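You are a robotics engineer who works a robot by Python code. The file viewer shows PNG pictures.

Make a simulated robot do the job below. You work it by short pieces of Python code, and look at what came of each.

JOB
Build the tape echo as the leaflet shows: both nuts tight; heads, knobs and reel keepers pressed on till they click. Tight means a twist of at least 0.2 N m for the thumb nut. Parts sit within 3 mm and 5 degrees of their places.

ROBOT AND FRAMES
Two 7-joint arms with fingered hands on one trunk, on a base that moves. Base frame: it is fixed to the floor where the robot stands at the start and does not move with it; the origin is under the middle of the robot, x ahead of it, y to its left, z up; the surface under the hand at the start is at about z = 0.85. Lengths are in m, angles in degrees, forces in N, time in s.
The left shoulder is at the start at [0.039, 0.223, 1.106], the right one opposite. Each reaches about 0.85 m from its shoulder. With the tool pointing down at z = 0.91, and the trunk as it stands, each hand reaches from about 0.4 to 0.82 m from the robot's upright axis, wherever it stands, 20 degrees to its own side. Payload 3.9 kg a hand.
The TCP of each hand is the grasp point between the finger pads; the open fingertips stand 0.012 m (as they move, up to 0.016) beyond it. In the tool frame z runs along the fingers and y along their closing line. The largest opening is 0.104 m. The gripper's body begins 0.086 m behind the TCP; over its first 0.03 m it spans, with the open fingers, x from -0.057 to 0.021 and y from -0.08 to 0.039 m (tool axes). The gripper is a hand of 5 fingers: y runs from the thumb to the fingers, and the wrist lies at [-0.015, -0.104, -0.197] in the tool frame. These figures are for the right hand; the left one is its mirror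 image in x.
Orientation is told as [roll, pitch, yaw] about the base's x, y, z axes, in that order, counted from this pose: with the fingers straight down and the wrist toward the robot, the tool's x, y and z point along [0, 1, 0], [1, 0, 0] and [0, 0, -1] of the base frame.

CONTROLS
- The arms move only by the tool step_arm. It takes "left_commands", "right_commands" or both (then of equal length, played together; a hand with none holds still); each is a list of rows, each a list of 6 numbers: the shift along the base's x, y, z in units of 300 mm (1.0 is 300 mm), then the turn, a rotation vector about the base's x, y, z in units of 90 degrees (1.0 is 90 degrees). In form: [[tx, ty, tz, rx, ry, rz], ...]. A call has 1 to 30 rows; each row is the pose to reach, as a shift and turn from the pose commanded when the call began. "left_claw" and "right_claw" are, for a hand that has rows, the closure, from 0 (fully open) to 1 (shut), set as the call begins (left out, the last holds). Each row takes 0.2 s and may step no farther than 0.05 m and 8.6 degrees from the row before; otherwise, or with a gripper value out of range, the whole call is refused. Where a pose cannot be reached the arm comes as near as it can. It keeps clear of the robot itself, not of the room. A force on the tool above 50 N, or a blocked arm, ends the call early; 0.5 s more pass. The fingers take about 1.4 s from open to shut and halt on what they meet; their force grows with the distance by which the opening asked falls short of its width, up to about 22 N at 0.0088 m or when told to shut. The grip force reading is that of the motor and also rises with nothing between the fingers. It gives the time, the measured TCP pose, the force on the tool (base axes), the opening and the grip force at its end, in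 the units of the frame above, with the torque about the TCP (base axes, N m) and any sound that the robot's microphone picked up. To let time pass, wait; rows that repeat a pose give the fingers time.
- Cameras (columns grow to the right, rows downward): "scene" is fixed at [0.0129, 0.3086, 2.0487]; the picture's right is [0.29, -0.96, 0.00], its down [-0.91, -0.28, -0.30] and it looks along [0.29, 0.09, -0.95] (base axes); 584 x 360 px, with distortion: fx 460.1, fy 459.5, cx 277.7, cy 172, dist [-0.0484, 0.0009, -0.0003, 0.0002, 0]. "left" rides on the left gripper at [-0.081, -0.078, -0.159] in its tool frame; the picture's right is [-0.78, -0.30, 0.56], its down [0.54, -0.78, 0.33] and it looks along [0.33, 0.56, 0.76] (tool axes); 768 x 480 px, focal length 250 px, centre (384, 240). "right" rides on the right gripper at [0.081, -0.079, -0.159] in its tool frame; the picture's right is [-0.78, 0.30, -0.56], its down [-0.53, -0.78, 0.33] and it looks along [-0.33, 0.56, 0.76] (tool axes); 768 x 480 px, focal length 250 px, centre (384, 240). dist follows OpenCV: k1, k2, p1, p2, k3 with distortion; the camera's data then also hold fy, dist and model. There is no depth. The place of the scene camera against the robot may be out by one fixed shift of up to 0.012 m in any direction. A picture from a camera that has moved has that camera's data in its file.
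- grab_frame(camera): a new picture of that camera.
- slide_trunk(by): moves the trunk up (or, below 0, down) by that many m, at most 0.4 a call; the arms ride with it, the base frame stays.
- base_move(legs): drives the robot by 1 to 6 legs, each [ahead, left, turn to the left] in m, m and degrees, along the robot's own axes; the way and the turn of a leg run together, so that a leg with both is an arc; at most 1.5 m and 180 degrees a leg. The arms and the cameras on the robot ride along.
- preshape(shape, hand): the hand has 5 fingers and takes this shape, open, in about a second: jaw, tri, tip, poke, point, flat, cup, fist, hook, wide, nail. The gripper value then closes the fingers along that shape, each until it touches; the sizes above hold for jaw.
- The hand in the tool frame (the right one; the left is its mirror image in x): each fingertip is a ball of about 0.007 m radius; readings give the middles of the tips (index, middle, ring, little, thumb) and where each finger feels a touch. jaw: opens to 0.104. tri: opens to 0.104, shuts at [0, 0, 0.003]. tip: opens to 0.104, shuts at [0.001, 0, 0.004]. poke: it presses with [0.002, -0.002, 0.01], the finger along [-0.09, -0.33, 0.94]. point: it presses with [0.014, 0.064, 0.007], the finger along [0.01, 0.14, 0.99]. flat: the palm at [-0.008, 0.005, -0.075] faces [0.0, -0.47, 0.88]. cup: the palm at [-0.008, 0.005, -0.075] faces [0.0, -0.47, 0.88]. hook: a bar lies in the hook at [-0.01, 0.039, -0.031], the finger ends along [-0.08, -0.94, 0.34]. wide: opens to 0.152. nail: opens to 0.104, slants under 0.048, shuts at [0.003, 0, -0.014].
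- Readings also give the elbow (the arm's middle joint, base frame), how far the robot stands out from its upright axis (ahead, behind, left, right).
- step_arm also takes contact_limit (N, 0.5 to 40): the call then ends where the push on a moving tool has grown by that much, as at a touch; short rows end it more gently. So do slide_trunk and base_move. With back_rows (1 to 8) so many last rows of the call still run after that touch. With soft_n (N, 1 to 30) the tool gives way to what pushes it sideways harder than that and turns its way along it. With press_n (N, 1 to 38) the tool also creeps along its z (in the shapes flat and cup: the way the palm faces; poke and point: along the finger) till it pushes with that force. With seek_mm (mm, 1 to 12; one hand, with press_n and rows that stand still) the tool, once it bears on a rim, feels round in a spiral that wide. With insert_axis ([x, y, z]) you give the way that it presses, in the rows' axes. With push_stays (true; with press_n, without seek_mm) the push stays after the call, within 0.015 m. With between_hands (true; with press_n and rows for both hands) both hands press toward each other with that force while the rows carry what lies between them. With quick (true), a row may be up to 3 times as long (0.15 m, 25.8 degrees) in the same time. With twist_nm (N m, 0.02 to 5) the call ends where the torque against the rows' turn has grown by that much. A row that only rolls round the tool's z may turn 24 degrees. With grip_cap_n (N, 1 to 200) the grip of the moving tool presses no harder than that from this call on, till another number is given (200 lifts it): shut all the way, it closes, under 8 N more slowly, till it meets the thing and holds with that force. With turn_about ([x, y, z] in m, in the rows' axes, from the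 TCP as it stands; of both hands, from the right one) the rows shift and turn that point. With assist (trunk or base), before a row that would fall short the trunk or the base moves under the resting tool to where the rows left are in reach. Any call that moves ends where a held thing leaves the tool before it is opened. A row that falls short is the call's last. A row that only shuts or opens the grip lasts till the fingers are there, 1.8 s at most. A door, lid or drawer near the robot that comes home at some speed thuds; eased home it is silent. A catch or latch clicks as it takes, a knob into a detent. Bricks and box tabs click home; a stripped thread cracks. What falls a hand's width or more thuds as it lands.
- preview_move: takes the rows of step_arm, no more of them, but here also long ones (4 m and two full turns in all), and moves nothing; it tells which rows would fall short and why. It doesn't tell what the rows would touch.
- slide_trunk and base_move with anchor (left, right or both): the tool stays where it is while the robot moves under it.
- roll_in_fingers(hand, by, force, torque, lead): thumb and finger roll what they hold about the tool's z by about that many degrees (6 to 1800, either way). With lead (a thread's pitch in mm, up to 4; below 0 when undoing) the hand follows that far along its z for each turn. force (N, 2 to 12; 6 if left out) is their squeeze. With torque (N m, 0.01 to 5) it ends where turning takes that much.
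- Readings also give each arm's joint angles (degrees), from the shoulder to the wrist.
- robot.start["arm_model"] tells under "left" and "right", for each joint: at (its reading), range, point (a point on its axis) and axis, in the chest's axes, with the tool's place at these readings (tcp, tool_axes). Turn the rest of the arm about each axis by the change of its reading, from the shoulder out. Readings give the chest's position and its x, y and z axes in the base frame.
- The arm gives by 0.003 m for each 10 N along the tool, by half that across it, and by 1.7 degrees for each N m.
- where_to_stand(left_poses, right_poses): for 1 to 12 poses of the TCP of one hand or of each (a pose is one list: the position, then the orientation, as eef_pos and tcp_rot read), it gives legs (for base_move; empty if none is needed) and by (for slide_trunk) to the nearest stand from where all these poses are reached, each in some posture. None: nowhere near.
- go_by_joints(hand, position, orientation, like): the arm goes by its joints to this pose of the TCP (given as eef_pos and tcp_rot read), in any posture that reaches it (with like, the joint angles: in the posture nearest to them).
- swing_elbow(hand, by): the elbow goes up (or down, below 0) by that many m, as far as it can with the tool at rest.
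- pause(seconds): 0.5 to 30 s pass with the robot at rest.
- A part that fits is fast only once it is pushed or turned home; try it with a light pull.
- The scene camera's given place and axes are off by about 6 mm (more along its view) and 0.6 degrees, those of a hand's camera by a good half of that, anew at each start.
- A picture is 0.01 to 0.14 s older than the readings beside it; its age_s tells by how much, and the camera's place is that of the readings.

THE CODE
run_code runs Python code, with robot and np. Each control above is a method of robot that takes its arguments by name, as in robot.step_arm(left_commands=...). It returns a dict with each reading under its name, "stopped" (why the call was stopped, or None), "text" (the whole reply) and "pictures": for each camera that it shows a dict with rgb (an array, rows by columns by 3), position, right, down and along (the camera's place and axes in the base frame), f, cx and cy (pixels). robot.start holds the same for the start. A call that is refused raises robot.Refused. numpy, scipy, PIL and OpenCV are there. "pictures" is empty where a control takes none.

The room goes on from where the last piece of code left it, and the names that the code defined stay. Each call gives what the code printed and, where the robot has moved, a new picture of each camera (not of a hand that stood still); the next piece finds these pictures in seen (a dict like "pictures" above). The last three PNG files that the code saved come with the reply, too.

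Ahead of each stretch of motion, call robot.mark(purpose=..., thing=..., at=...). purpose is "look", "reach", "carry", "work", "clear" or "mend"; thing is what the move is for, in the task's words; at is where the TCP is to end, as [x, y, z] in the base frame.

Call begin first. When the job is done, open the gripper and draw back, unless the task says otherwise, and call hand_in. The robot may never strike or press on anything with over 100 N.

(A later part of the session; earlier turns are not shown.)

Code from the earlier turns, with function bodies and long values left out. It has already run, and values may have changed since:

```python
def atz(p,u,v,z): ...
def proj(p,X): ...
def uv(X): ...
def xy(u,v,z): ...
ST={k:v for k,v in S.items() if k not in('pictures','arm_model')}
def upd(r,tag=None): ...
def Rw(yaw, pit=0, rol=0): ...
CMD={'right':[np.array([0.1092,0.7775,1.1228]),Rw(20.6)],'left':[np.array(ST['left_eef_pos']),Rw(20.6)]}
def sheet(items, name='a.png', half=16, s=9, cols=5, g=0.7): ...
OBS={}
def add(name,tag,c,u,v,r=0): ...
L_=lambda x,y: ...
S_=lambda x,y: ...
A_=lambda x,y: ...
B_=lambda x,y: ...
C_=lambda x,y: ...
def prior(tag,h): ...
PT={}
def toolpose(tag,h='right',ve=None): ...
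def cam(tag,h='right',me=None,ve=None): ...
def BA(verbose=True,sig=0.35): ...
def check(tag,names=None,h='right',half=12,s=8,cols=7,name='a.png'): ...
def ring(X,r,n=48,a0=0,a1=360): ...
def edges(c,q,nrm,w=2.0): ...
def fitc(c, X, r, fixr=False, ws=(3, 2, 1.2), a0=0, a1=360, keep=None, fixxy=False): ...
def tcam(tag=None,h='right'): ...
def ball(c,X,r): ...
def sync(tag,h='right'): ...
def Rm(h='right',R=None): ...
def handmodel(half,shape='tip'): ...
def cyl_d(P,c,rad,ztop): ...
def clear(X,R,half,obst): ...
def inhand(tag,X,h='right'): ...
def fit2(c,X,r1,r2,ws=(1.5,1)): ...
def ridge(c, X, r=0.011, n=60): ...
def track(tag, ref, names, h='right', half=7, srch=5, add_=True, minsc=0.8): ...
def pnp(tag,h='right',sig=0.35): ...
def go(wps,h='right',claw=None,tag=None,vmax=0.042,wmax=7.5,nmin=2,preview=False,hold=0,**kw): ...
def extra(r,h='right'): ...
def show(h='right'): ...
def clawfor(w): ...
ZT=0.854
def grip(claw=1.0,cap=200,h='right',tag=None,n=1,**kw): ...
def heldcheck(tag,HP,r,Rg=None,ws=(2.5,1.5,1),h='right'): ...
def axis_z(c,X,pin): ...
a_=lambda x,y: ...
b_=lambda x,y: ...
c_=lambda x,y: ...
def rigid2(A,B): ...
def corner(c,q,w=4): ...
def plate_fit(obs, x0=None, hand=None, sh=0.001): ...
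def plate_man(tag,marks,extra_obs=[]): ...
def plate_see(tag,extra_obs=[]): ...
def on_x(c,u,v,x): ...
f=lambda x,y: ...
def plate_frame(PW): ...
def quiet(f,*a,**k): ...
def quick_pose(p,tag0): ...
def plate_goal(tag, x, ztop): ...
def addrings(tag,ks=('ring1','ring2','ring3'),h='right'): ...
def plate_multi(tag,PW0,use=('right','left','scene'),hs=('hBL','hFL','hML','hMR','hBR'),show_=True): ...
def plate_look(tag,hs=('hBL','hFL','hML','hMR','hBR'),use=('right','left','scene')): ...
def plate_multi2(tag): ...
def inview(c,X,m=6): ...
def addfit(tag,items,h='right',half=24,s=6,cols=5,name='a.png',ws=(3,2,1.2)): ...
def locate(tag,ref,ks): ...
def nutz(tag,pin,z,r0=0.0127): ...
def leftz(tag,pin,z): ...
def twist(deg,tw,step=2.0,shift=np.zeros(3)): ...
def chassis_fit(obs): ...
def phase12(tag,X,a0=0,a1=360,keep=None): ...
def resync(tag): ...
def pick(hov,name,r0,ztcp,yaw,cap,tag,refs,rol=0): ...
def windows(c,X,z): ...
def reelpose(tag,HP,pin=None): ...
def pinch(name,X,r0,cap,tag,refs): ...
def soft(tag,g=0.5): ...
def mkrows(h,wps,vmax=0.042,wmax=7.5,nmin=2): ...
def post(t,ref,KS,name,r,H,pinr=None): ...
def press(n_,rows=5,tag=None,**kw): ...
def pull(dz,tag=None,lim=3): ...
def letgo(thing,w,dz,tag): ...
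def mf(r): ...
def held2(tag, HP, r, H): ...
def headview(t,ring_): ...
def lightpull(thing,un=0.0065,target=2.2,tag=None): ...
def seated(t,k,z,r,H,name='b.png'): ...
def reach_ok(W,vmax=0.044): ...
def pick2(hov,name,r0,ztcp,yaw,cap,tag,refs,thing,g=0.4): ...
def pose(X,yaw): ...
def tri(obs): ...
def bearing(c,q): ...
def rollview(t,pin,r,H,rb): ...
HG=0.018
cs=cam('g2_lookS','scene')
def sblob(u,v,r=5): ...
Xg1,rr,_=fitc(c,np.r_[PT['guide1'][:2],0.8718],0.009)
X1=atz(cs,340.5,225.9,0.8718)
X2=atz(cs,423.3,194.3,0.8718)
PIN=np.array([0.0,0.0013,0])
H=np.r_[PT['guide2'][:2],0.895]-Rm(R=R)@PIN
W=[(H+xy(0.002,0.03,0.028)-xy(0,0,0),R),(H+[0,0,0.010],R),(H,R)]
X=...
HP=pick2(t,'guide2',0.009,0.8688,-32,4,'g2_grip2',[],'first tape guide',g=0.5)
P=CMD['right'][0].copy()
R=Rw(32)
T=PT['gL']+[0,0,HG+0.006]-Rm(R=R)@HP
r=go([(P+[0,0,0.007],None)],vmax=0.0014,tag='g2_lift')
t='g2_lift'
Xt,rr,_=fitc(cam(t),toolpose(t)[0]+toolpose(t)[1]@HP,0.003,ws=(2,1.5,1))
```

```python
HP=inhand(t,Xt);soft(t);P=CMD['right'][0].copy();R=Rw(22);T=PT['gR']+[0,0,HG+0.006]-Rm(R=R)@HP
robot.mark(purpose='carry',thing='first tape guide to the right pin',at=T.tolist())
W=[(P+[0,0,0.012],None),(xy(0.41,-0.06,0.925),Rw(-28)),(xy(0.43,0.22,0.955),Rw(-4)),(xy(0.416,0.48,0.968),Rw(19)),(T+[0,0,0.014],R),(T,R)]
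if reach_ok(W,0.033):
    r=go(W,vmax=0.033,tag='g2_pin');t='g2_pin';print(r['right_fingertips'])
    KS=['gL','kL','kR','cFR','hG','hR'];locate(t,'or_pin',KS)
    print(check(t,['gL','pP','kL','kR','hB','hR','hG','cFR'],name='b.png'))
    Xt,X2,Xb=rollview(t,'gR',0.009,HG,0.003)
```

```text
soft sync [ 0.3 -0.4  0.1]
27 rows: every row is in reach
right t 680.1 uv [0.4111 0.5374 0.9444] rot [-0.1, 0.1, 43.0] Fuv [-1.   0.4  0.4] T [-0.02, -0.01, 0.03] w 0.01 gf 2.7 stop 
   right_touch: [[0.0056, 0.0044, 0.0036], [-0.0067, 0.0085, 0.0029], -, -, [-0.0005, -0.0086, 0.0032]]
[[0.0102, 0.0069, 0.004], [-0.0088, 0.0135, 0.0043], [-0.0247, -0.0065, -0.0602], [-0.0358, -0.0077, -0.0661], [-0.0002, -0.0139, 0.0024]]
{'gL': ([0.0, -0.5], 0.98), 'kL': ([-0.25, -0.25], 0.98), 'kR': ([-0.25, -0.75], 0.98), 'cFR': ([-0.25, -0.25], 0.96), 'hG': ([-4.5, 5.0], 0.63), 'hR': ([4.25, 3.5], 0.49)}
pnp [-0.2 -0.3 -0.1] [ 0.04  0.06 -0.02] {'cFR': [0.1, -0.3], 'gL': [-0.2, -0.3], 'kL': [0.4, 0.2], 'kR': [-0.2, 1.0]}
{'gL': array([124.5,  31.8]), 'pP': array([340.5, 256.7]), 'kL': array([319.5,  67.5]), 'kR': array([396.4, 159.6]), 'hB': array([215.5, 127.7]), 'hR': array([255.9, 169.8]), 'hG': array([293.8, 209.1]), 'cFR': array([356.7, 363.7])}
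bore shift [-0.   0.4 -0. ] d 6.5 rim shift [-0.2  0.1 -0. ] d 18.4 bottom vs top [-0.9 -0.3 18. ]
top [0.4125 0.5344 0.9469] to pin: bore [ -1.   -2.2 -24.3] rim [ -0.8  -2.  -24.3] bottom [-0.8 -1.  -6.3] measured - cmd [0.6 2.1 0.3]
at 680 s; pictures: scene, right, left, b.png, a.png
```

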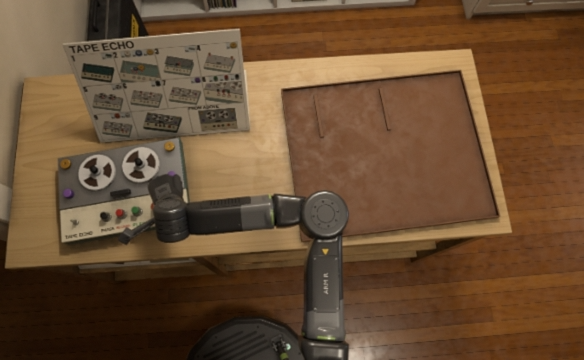

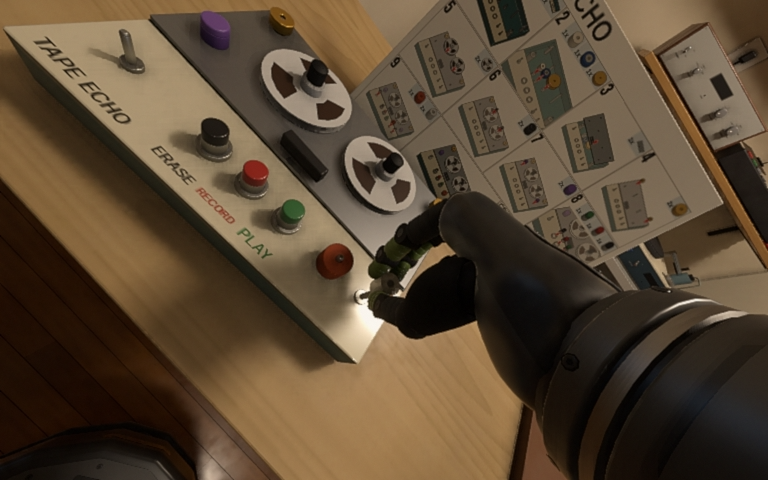

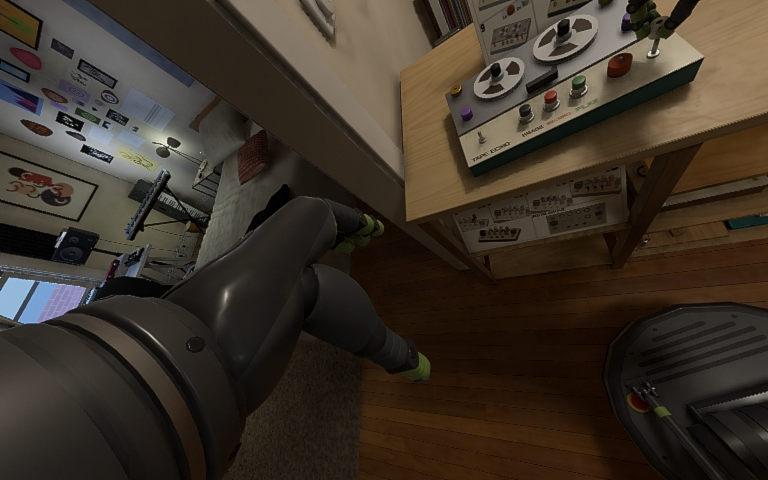

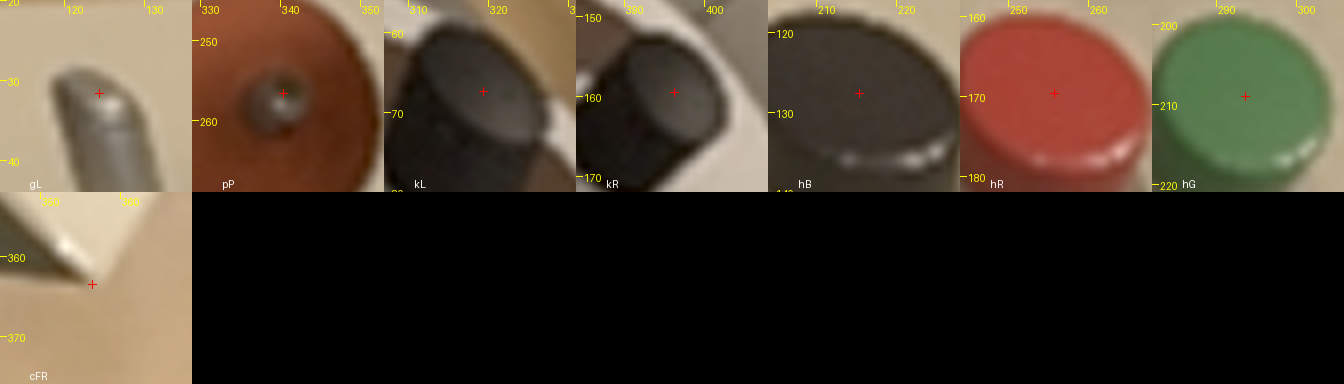

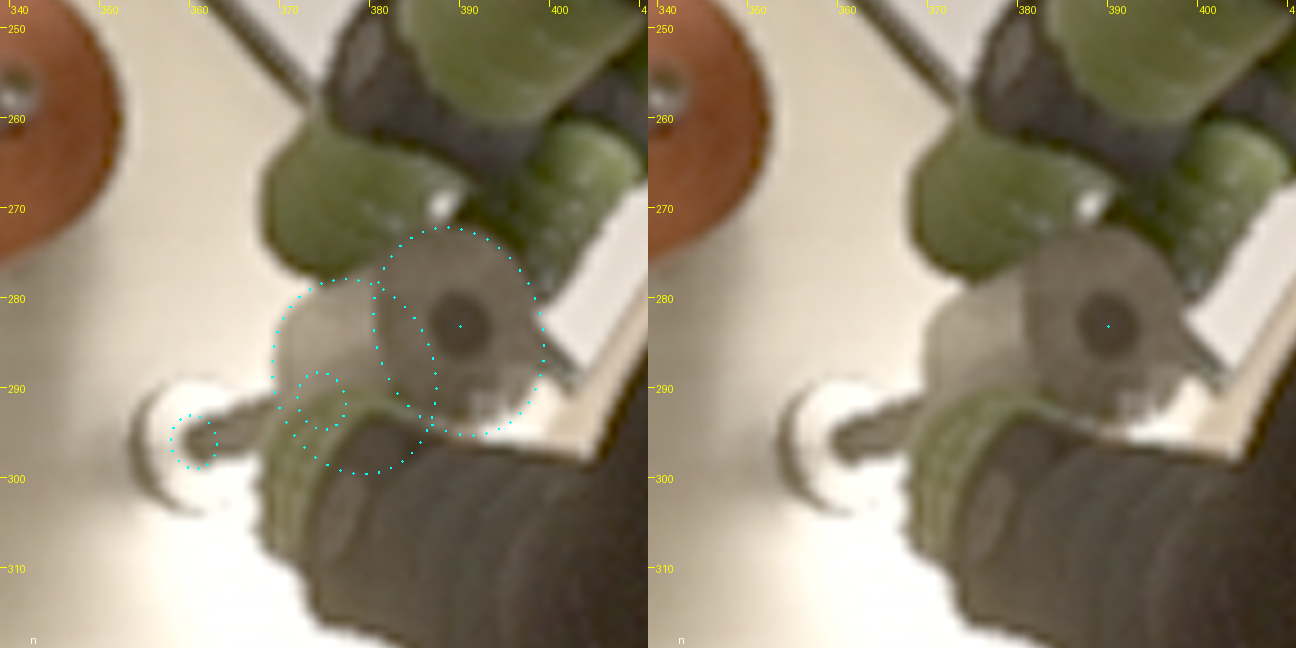

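```python
add('pP',t,'right',340.5,257.0);pnp(t);Xt,X2,Xb=rollview(t,'gR',0.009,HG,0.0032)
HP=inhand(t,Xt);HB=inhand(t,0.6*(Xt-[0,0,HG])+0.4*Xb);soft(t,0.5);T=PT['gR']+[0,0,0.002]-toolpose(t)[1]@HB;P=CMD['right'][0].copy();print(uv(T-P)*1000)
robot.mark(purpose='carry',thing='first tape guide onto the right pin',at=(T-[0,0,0.026]).tolist())
r=go([(np.r_[T[:2],P[2]-0.002],None),(T,None)],vmax=0.003,contact_limit=2,tag='g2_m');t='g2_m'
KS=['gL','kL','kR','cFR','pP'];locate(t,'g2_pin',KS);Xt,X2,Xb=rollview(t,'gR',0.009,HG,0.0032)
print('bottom to pin',(uv(PT['gR']-toolpose(t)[0]-toolpose(t)[1]@HB)*1000).round(1))
```

```text
pnp [-0.1 -0.2 -0. ] [ 0.03  0.06 -0.02] {'cFR': [0.1, -0.2], 'gL': [-0.2, -0.2], 'pP': [0.0, -0.2], 'kL': [0.4, 0.3], 'kR': [-0.2, 1.0]}
bore shift [-0.   0.4 -0. ] d 6.5 rim shift [-0.2  0.1 -0. ] d 18.4 bottom vs top [-0.9 -0.3 18. ]
top [0.4125 0.5344 0.9469] to pin: bore [ -1.1  -2.3 -24.3] rim [ -0.8  -2.  -24.3] bottom [-0.9 -1.1 -6.3] measured - cmd [0.7 2.2 0.3]
soft sync [0.7 2.2 0.3]
[-0.6577 -0.7066 -4.1431]
right t 681.9 uv [0.4074 0.5339 0.9396] rot [0.0, 0.1, 43.0] Fuv [0.3 1.  0.1] T [0.01, -0.01, 0.01] w 0.01 gf 3.0 stop 
   right_touch: [[0.0052, 0.004, 0.0044], [-0.0075, 0.0082, 0.0027], -, -, [-0.0006, -0.0073, 0.0027]]
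{'gL': ([-3.0, 1.0], 0.99), 'kL': ([-2.5, 0.0], 0.99), 'kR': ([-1.5, 0.25], 0.9), 'cFR': ([-1.75, 1.0], 0.96), 'pP': ([-1.75, -0.5], 0.83)}
pnp [ 1.1 -0.8  0.6] [ 0.1   0.08 -0.06] {'cFR': [0.2, -0.9], 'gL': [-0.2, -0.6], 'pP': [-0.2, 0.5], 'kL': [1.0, 0.4], 'kR': [-0.2, 0.8]}
bore shift [ 0.  0. -0.] d 6.4 rim shift [0. 0. 0.] d 17.8 bottom vs top [-0.8 -1.3 18. ]
top [0.4099 0.5304 0.9415] to pin: bore [  1.5   1.8 -19. ] rim [  1.6   1.8 -19. ] bottom [ 2.5  3.1 -1. ] measured - cmd [-1.6 -2.3 -1. ]
bottom to pin [ 1.6  2.3 -1. ]
at 682 s; pictures: scene, right, a.png
```

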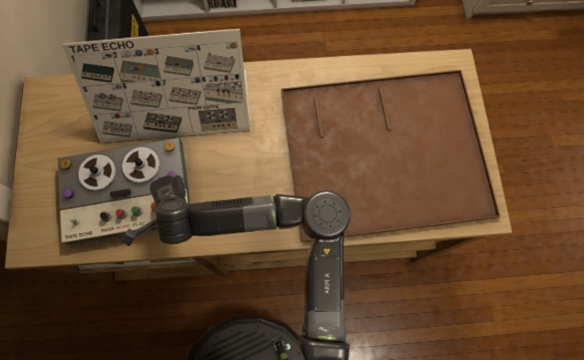

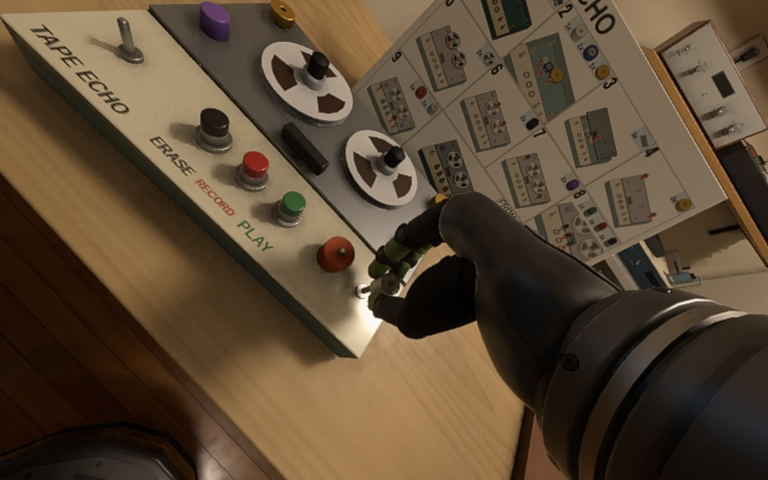

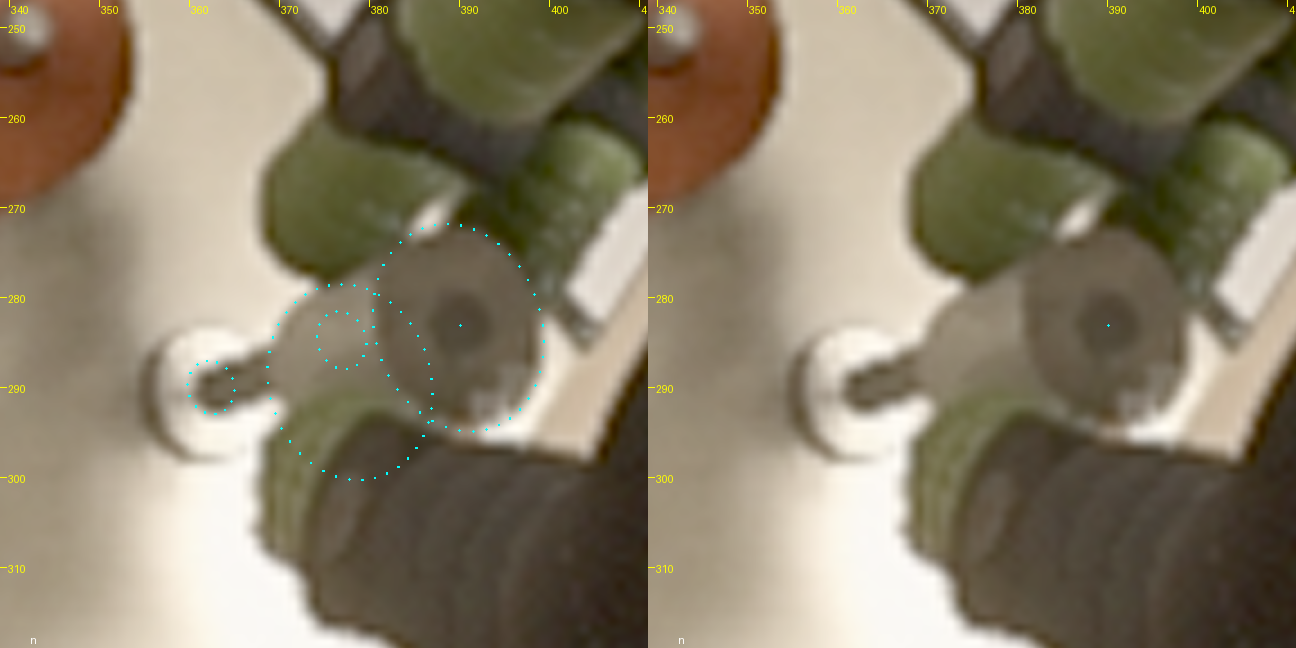

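```python
P=CMD['right'][0].copy();d=xy(0.0014,0.0019,0.0005)-xy(0,0,0)
r=go([(P+d,None)],vmax=0.0012,tag='g2_m2');t='g2_m2'
locate(t,'g2_pin',KS);Xt,X2,Xb=rollview(t,'gR',0.009,HG,0.0032)
print('bottom to pin',(uv(PT['gR']-toolpose(t)[0]-toolpose(t)[1]@HB)*1000).round(1))
```

```text
right t 683.3 uv [0.411  0.5356 0.9417] rot [-0.1, 0.1, 43.0] Fuv [ 0.4 -0.6 -0.2] T [0.0, 0.0, 0.04] w 0.01 gf 3.1 stop 
   right_touch: [[0.0049, 0.004, 0.0042], [-0.0066, 0.0081, 0.0026], -, -, [0.0003, -0.0081, 0.0032]]
{'gL': ([0.25, 0.25], 1.0), 'kL': ([-0.25, -0.25], 0.99), 'kR': ([0.5, 0.25], 0.96), 'cFR': ([0.25, -0.25], 0.95), 'pP': ([0.25, -1.75], 0.76)}
pnp [-0.2 -0.1 -0.1] [ 0.03  0.07 -0.02] {'cFR': [0.1, -0.3], 'gL': [-0.2, -0.3], 'kL': [0.7, 0.4], 'kR': [-0.5, 0.6]}
bore shift [ 0.  0. -0.] d 6.4 rim shift [-0.  -0.1  0. ] d 18.0 bottom vs top [-1.  -0.5 18. ]
top [0.4121 0.5338 0.9432] to pin: bore [ -0.6  -1.7 -20.6] rim [ -0.5  -1.6 -20.6] bottom [-0.4 -0.4 -2.6] measured - cmd [-0.9 -0.7  0.1]
bottom to pin [-0.5 -1.1 -2.6]
at 683 s; pictures: scene, right, a.png
```

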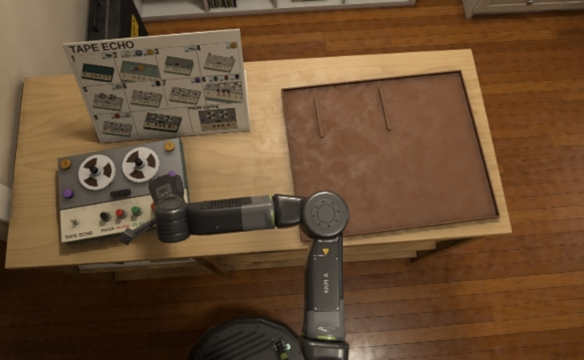

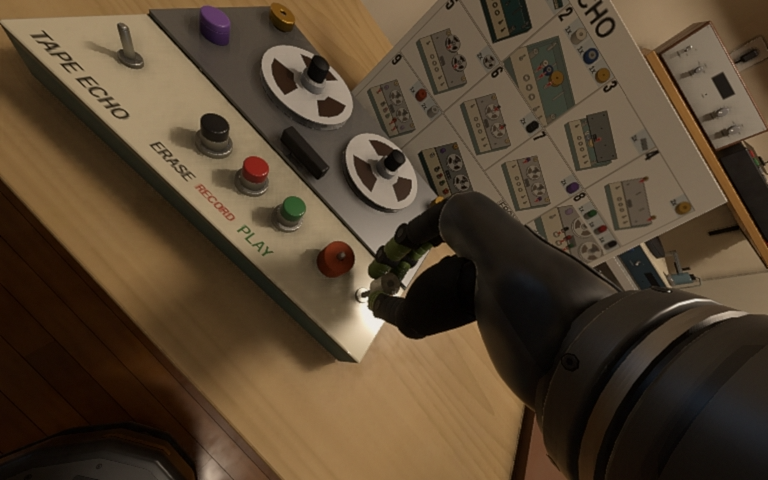

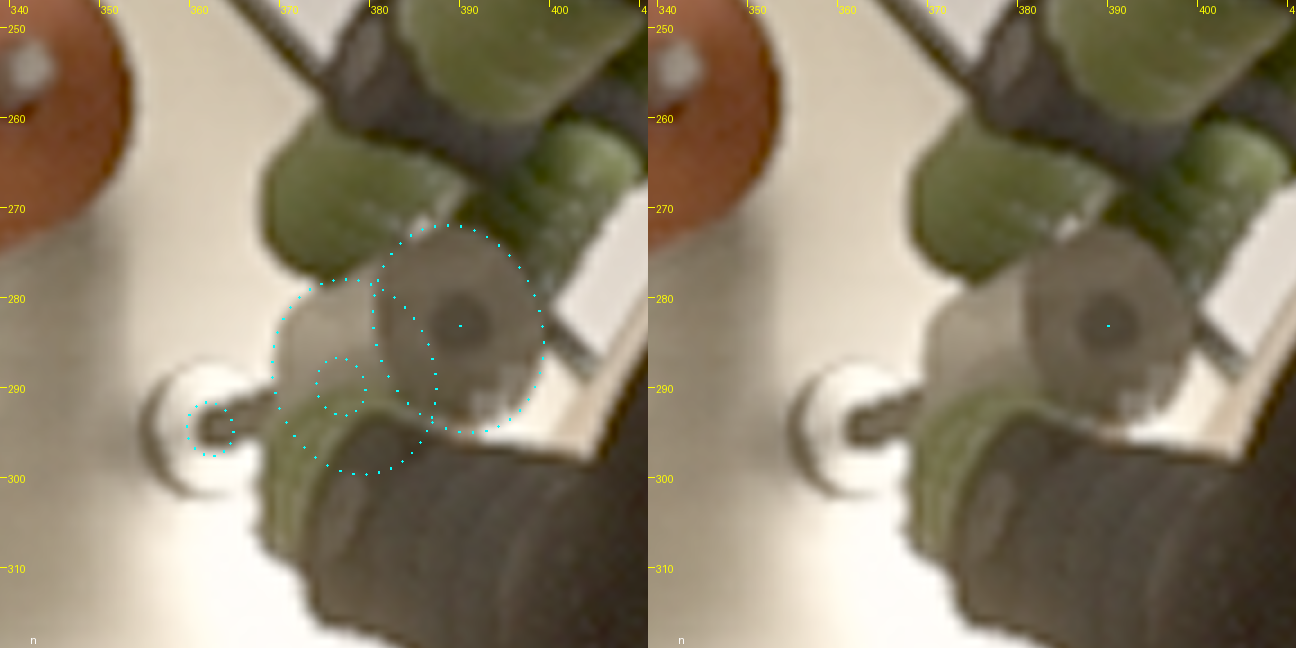

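```python
P=CMD['right'][0].copy()
r=go([(P-[0,0,0.009],None)],vmax=0.002,contact_limit=1.8,tag='g2_in');t='g2_in'
locate(t,'g2_pin',KS);Xt,X2,Xb=rollview(t,'gR',0.009,HG,0.0032)
print('bottom to pin',(uv(PT['gR']-toolpose(t)[0]-toolpose(t)[1]@HB)*1000).round(1))
```

```text
right t 685.2 uv [0.4115 0.5346 0.9315] rot [-0.1, 0.1, 43.0] Fuv [-0.   0.4  0.2] T [0.01, -0.02, -0.03] w 0.01 gf 3.0 stop 
   right_touch: [[0.004, 0.0039, 0.004], [-0.0064, 0.0086, 0.0032], -, -, [-0.0004, -0.0077, 0.0027]]
{'gL': ([0.25, 0.25], 0.98), 'kL': ([0.75, 0.0], 0.98), 'kR': ([0.75, -0.5], 0.95), 'cFR': ([0.5, 0.0], 0.95), 'pP': ([1.5, -1.5], 0.81)}
pnp [-0.5  0.1 -0.6] [ 0.07  0.07 -0.03] {'cFR': [0.5, -0.6], 'gL': [0.2, -0.6], 'pP': [-0.7, 0.9], 'kL': [0.1, -0.0], 'kR': [-0.4, 1.1]}
bore shift [-0.5  0.3 -0. ] d 5.4 rim shift [ 0.   0.1 -0. ] d 17.7 bottom vs top [-1.  -1.2 18. ]
top [0.4124 0.5325 0.9336] to pin: bore [ -0.9  -0.3 -11. ] rim [ -0.5  -0.6 -11. ] bottom [0.2 0.8 7. ] measured - cmd [-1.1 -1.8 -0.5]
bottom to pin [-0.4 -0.1  7. ]
at 685 s; pictures: scene, right, a.png
```

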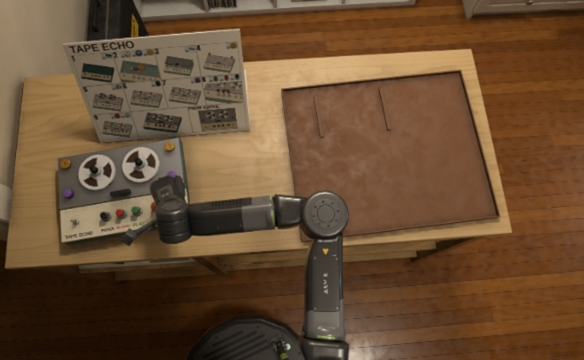

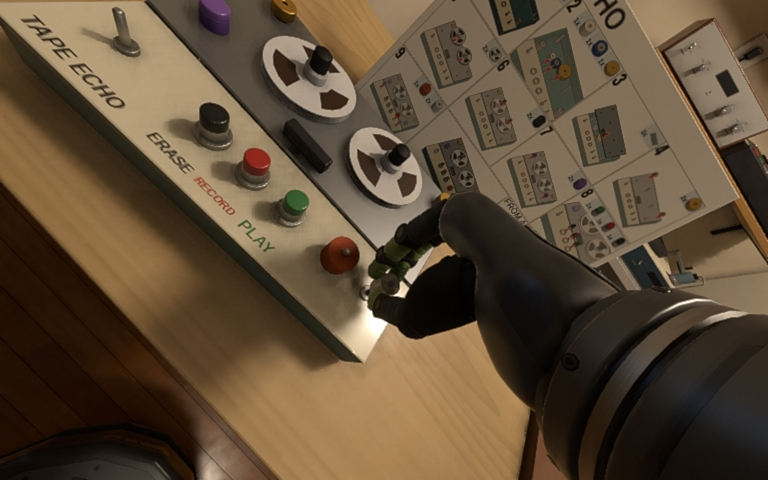

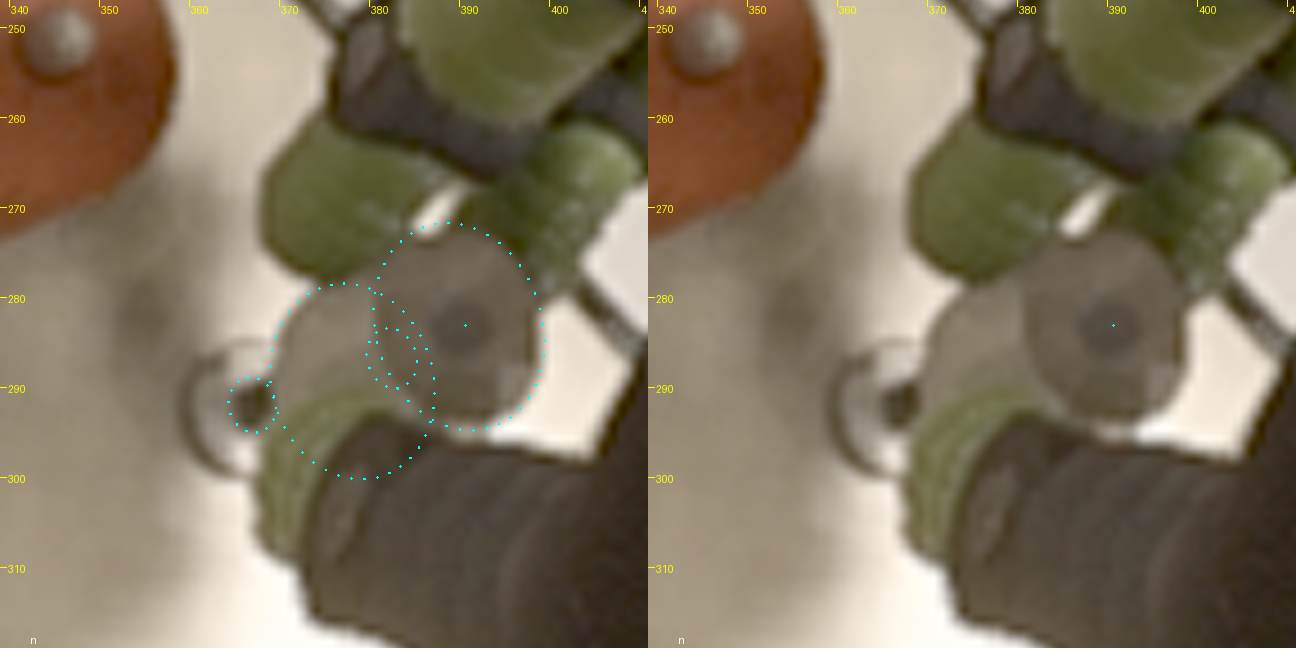

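```python
P=CMD['right'][0].copy()
r=go([(P-[0,0,0.0175],None)],vmax=0.004,contact_limit=2.5,tag='g2_dn');t='g2_dn'
locate(t,'g2_in',KS);Xt,X2,Xb=rollview(t,'gR',0.009,HG,0.0032)
if Xt[2]<0.9195:
    sync(t);letgo('right tape guide',0.032,0.04,'g2_up');t='g2_up';locate(t,'g2_pin',KS);resync(t);seated(t,'gR',0.9165,0.009,HG)
```

```text
right t 687.0 uv [0.4104 0.536  0.9142] rot [-0.1, 0.1, 43.0] Fuv [-0.6  0.6  0.7] T [0.01, 0.0, 0.01] w 0.01 gf 3.0 stop 
   right_touch: [[0.0044, 0.0036, 0.0034], [-0.0053, 0.008, 0.0027], -, -, [-0.0017, -0.0086, 0.0029]]
{'kL': ([0.0, 0.25], 0.98), 'kR': ([-0.25, -0.5], 0.99), 'cFR': ([0.0, -0.25], 0.99), 'pP': ([-0.5, 0.25], 0.84)}
pnp [ 0.1 -0.3 -0.3] [0.04 0.   0.03] {'cFR': [0.4, -0.5], 'pP': [-0.3, 0.3], 'kL': [0.0, -0.7], 'kR': [-0.1, 1.3]}
bore shift [-1.8 -0.3  0. ] d 6.6 rim shift [-1.5 -0.   0. ] d 17.5 bottom vs top [-0.3 -0.1 18. ]
top [0.4119 0.5313 0.9156] to pin: bore [-0.5  0.9  7. ] rim [-0.7  0.5  7. ] bottom [-0.6  0.8 25. ] measured - cmd [-1.4 -1.5 -1. ]
sync [-1.4 -1.5 -1. ] rot err [-0.09  0.08  0.04]
right t 690.1 uv [0.4109 0.5352 0.954 ] rot [-0.1, 0.1, 43.0] Fuv [-0.4 -0.1  0.4] T [0.01, 0.01, -0.01] w 0.0309 gf 0.1 stop 
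{'gL': ([1.0, 0.25], 0.99), 'kL': ([0.25, 0.0], 0.99), 'kR': ([0.25, -0.25], 0.98), 'cFR': ([0.5, -0.5], 0.97), 'pP': ([1.25, -1.5], 0.49)}
pnp [-0.6 -0.1 -0. ] [ 0.04  0.06 -0.01] {'cFR': [0.1, -0.3], 'gL': [-0.3, -0.3], 'kL': [0.5, 0.2], 'kR': [-0.2, 1.0]}
sync [ 0.6 -0.5  0.2] rot err [-0.11  0.13 -0.06]
gR top off [ 0.2 -0.8  0. ] d 16.8
at 690 s; pictures: scene, right, a.png, b.png
```

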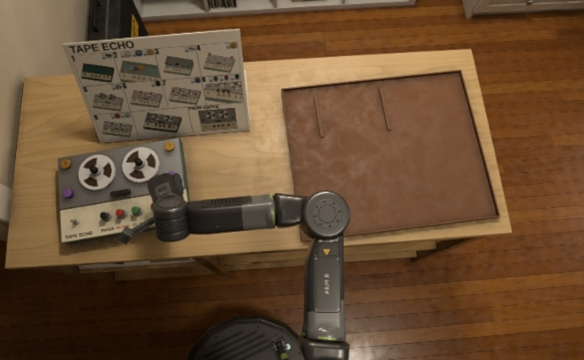

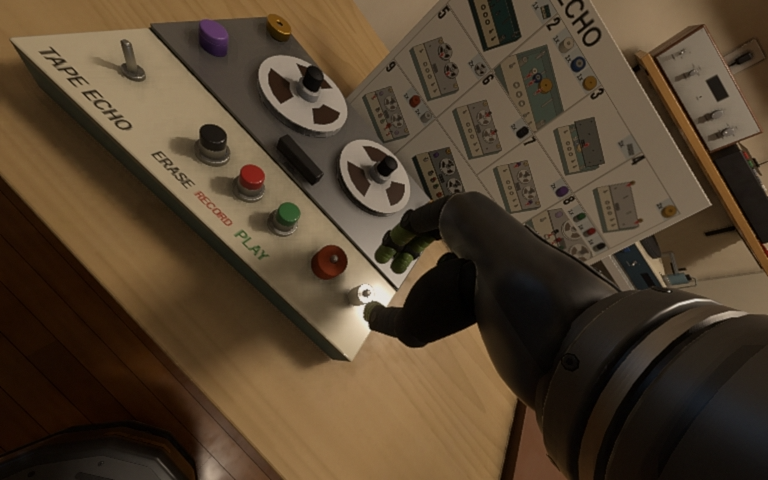

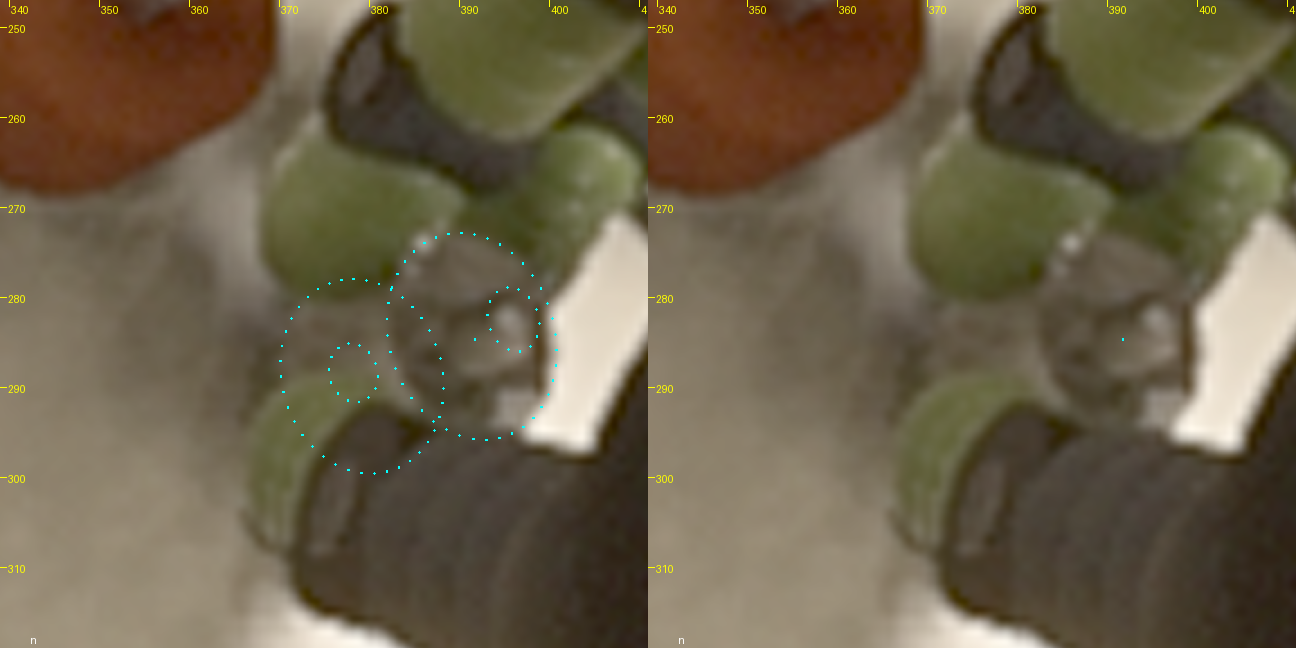

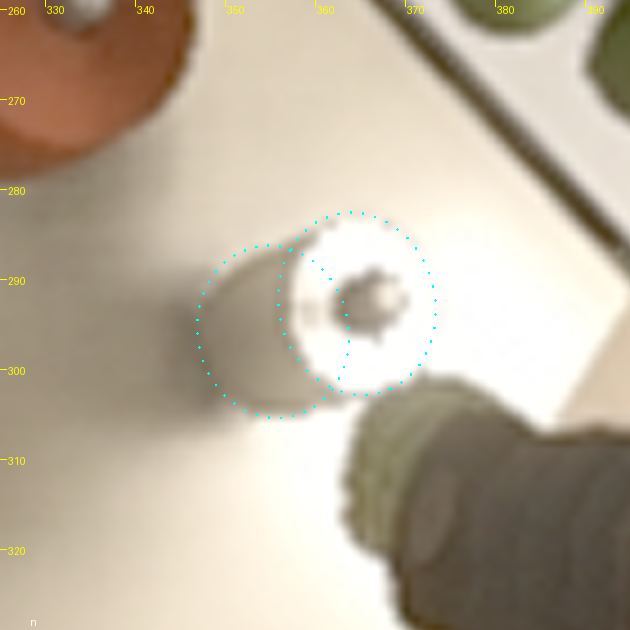

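```python
PIN=np.array([0.0012,0.0010,0]);R=Rw(-57);H=np.r_[PT['guide1'][:2],0.892]-Rm(R=R)@PIN
W=[(xy(0.41,0.47,0.975),Rw(14)),(xy(0.39,0.27,0.96),Rw(-18)),(xy(0.345,0.135,0.925),Rw(-46)),(H+[0,0,0.010],Rw(-56)),(H,R)]
ok=reach_ok(W+[(H-[0,0,0.023],R)],0.04)
if ok:
    robot.mark(purpose='reach',thing='second tape guide',at=H.tolist())
    r=go(W,vmax=0.04,claw=clawfor(0.032),tag='g1_hov');t='g1_hov';print(r['right_joint angles'],r['right_fingertips'])
    print('measured - cmd',(uv(toolpose(t)[0]-CMD['right'][0])*1000).round(1))
    c=cam(t);X,rr,_=fitc(c,PT['guide1'],0.009,ws=(4,2.5,1.5,1));X3,r3,_=fitc(c,X,0.0032,ws=(1.5,1));print(uv(X),rr*2000,uv(X3),r3*2000)
    th=np.r_[X[:2],0.8688]+Rm()@(np.array(r['right_fingertips'][4])-PIN);print('thumb will be at',uv(th))
    sheet([('g',c,*proj(c,X),[proj(c,ring(X,0.009,30)),proj(c,ring(np.r_[X[:2],ZT],0.009,30)),proj(c,X3),proj(c,ring(np.r_[th[:2],0.865],0.007,20))])],'a.png',half=50,s=8,g=0.5)
```

```text
18 rows: every row is in reach
right t 694.6 uv [0.3284 0.1112 0.8927] rot [0.1, -0.2, -35.7] Fuv [-0.6  0.3  0.2] T [-0.02, -0.03, -0.02] w 0.0309 gf 0.2 stop 
[99.2, 88.9, -93.7, 136.0, -122.7, 109.4, -60.9] [[0.0093, 0.0224, 0.0042], [-0.0085, 0.0229, 0.0028], [-0.0248, -0.0069, -0.0551], [-0.0355, -0.0085, -0.0617], [-0.0002, -0.0234, 0.0036]]
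measured - cmd [-0.7  2.1  0.5]
[0.3302 0.1091 0.8718] 18.342371292985252 [0.3307 0.1091 0.8718] 6.412859017269116
thumb will be at [0.3158 0.1288 0.8652]
at 695 s; pictures: scene, right, a.png
```

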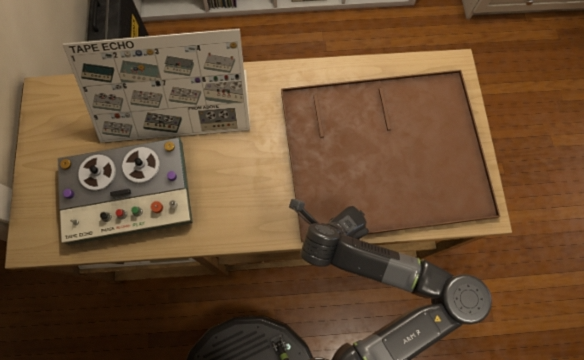

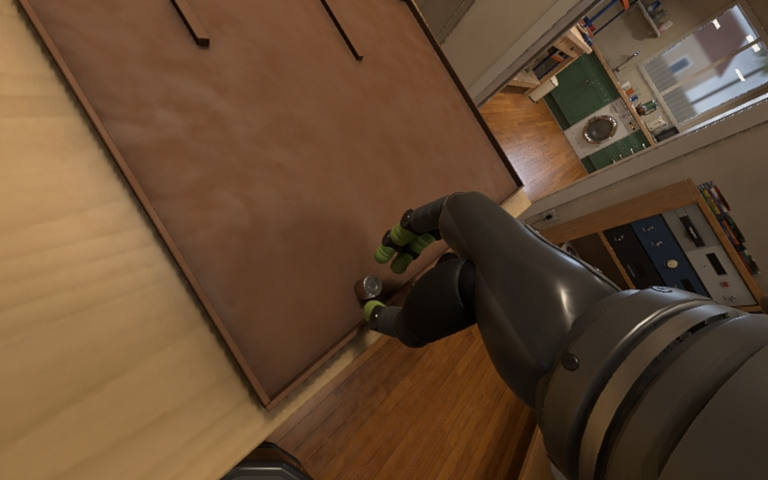

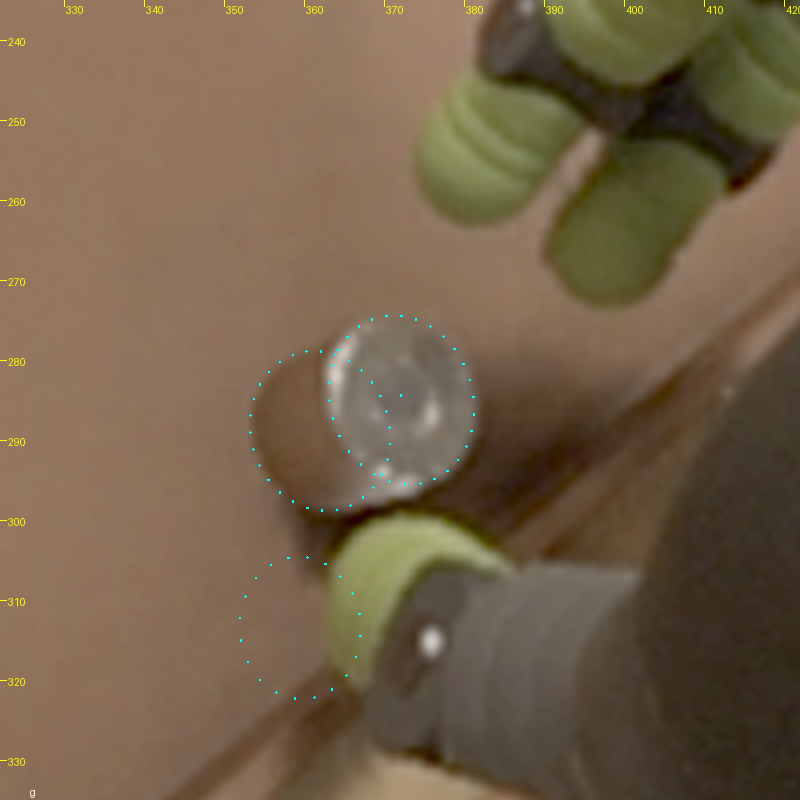

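```python
soft(t,0.4);R=Rw(-60);PIN=np.array([0.0008,0.0,0]);Xc=0.5*(X+X3);PT['guide1']=Xc.copy();Xg=np.r_[Xc[:2],0.8693]-Rm(R=R)@PIN
W=[(Xg+[0,0,0.015],R),(Xg,R)]
if reach_ok(W,0.006):
    r=go(W,vmax=0.006,claw=clawfor(0.027),contact_limit=3,tag='g1_dn');t='g1_dn';print(r['right_fingertips'])
    c=cam(t);Xd,rd,_=fitc(c,Xc,0.009);hp=inhand(t,Xd);print('before pinch, in hand',(hp*1000).round(1),'d',round(rd*2000,1))
    sheet([('g',c,385,285,[proj(c,ring(Xd,0.009,30)),proj(c,ring(np.r_[Xd[:2],ZT],0.009,30))])],'a.png',half=45,s=8,g=0.5)
    if not r['stopped'] and abs(hp[0]-0.001)<0.0017 and abs(hp[1])<0.003: HP=pinch('guide1',Xd,0.009,4,'g1_grip',[]);print(ST['right_fingertips'])
```

```text
soft sync [-0.7  2.1  0.5]
6 rows: every row is in reach
right t 696.4 uv [0.3289 0.1094 0.8695] rot [0.2, -0.3, -38.7] Fuv [ 0.3 -0.6 -0.1] T [0.01, 0.0, 0.0] w 0.025 gf 0.0 stop 
[[0.0091, 0.0204, 0.0042], [-0.0094, 0.02, 0.0035], [-0.0248, -0.0069, -0.0551], [-0.0375, -0.0076, -0.0622], [0.0005, -0.0203, 0.0036]]
before pinch, in hand [ 0.7  0.5 -2.9] d 18.4
right t 697.8 uv [0.3288 0.1095 0.8694] rot [0.1, -0.3, -38.7] Fuv [-0.1  0.1  0.4] T [0.01, 0.05, 0.0] w 0.0121 gf 3.3 stop 
   right_mean force: [-0.04, 0.2, 0.04]
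   right_touch: [[0.0062, 0.0086, 0.0039], [-0.0063, 0.0081, 0.0042], -, -, [0.0017, -0.0072, 0.0032]]
  tips [0.009, 0.0137, 0.0039] [-0.0002, -0.0133, 0.0022]
part [0.3311 0.108  0.8718] d 18.4 in hand [ 1.   1.8 -3. ]
[[0.009, 0.0137, 0.0039], [-0.008, 0.0132, 0.0046], [-0.025, -0.0072, -0.06], [-0.036, -0.0077, -0.0659], [-0.0002, -0.0133, 0.0022]]
at 698 s; pictures: scene, right, a.png, b.png
```

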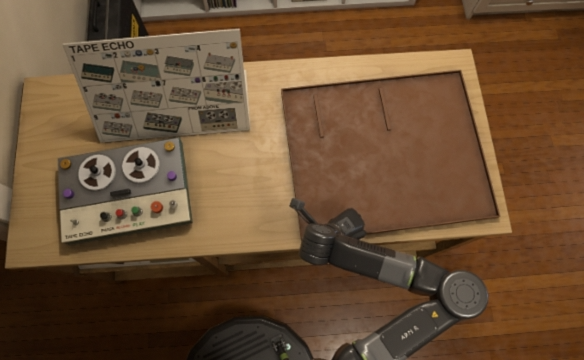

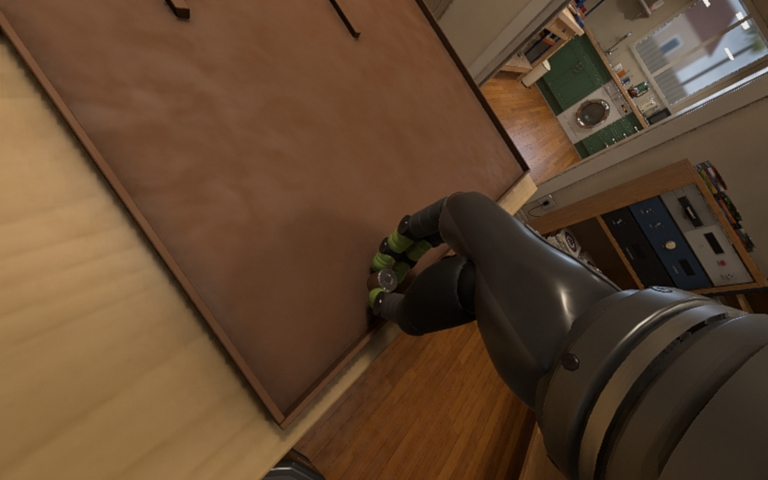

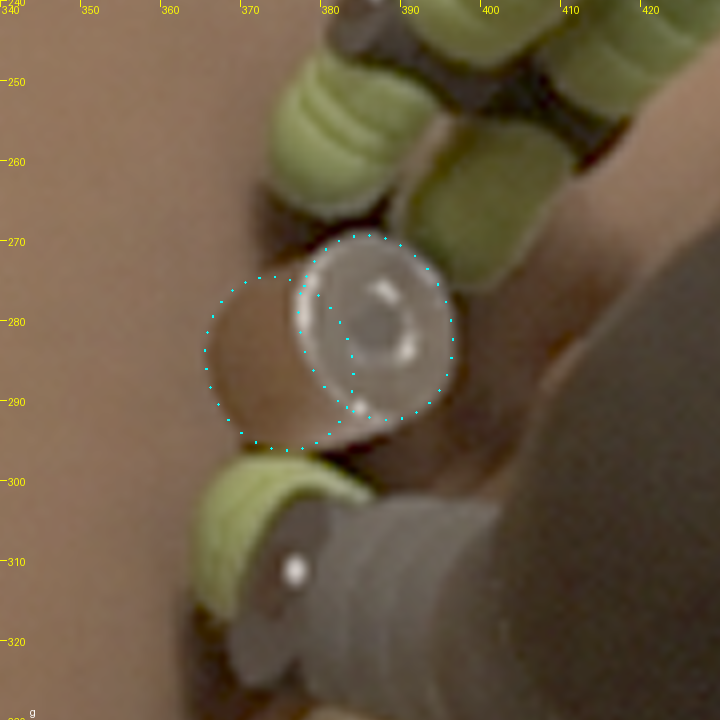

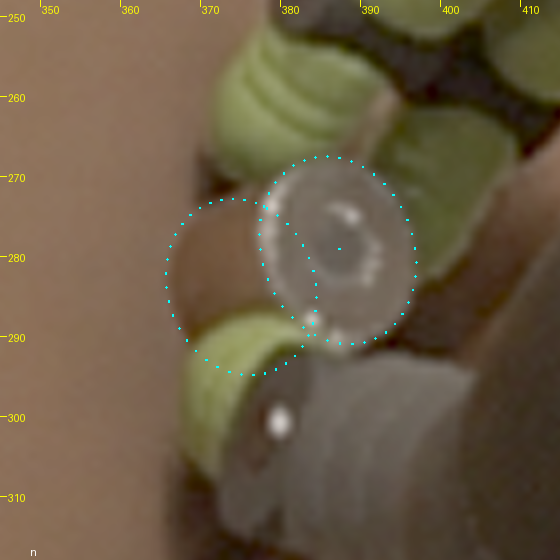

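```python
soft('g1_grip');P=CMD['right'][0].copy();R=Rw(35);T=PT['gL']+[0,0,HG+0.005]-Rm(R=R)@HP
robot.mark(purpose='carry',thing='second tape guide to the left pin',at=T.tolist())
W=[(P+[0,0,0.006],None),(P+[0,0,0.022],Rw(-57)),(xy(0.36,0.15,0.93),Rw(-40)),(xy(0.40,0.42,0.975),Rw(2)),(xy(0.388,0.73,0.972),Rw(32)),(T+[0,0,0.014],R),(T,R)]
if reach_ok(W,0.036):
    r=go(W,vmax=0.036,tag='g1_pin');t='g1_pin';print(r['right_fingertips'])
    PT['nL']=np.r_[PT['potL'][:2],0.9162];OBS.setdefault('nL',{})
    print(check(t,['cFL','cPL','nL','studL','kL','hB','hR','hG','pP'],name='b.png',half=16,s=6))
    Xt,X2,Xb=rollview(t,'gL',0.009,HG,0.0032)
```

```text
soft sync [-0.4  0.3 -0.5]
27 rows: every row is in reach
right t 704.4 uv [0.3839 0.7832 0.9433] rot [-0.2, -0.3, 56.1] Fuv [-0.6 -0.2 -0.8] T [0.01, 0.01, 0.02] w 0.0102 gf 4.3 stop 
   right_touch: [[0.0063, 0.0101, 0.0039], [-0.0066, 0.0078, 0.0035], -, -, [0.0013, -0.0061, 0.0026]]
[[0.009, 0.0137, 0.0039], [-0.0089, 0.0119, 0.0038], [-0.0249, -0.0051, -0.0618], [-0.0374, -0.0072, -0.0674], [0.0008, -0.012, 0.0043]]
{'cFL': array([290.7, 280.1]), 'cPL': array([362.6, 236.7]), 'nL': array([411.3, 239.9]), 'studL': array([444. , 212.2]), 'kL': array([481.5, 274.6]), 'hB': array([420.3, 363.5]), 'hR': array([444.9, 402.3]), 'hG': array([469.3, 441. ])}
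bore shift [-0.2  0.1  0. ] d 6.4 rim shift [-0.   0.3  0. ] d 17.8 bottom vs top [-0.9 -0.8 18. ]
top [0.3854 0.7848 0.9457] to pin: bore [ -0.6   0.5 -23.1] rim [ -0.7   0.3 -23.1] bottom [-0.7  1.5 -5.1] measured - cmd [ 0.4 -0.4  0.1]
at 704 s; pictures: scene, right, b.png, a.png
```

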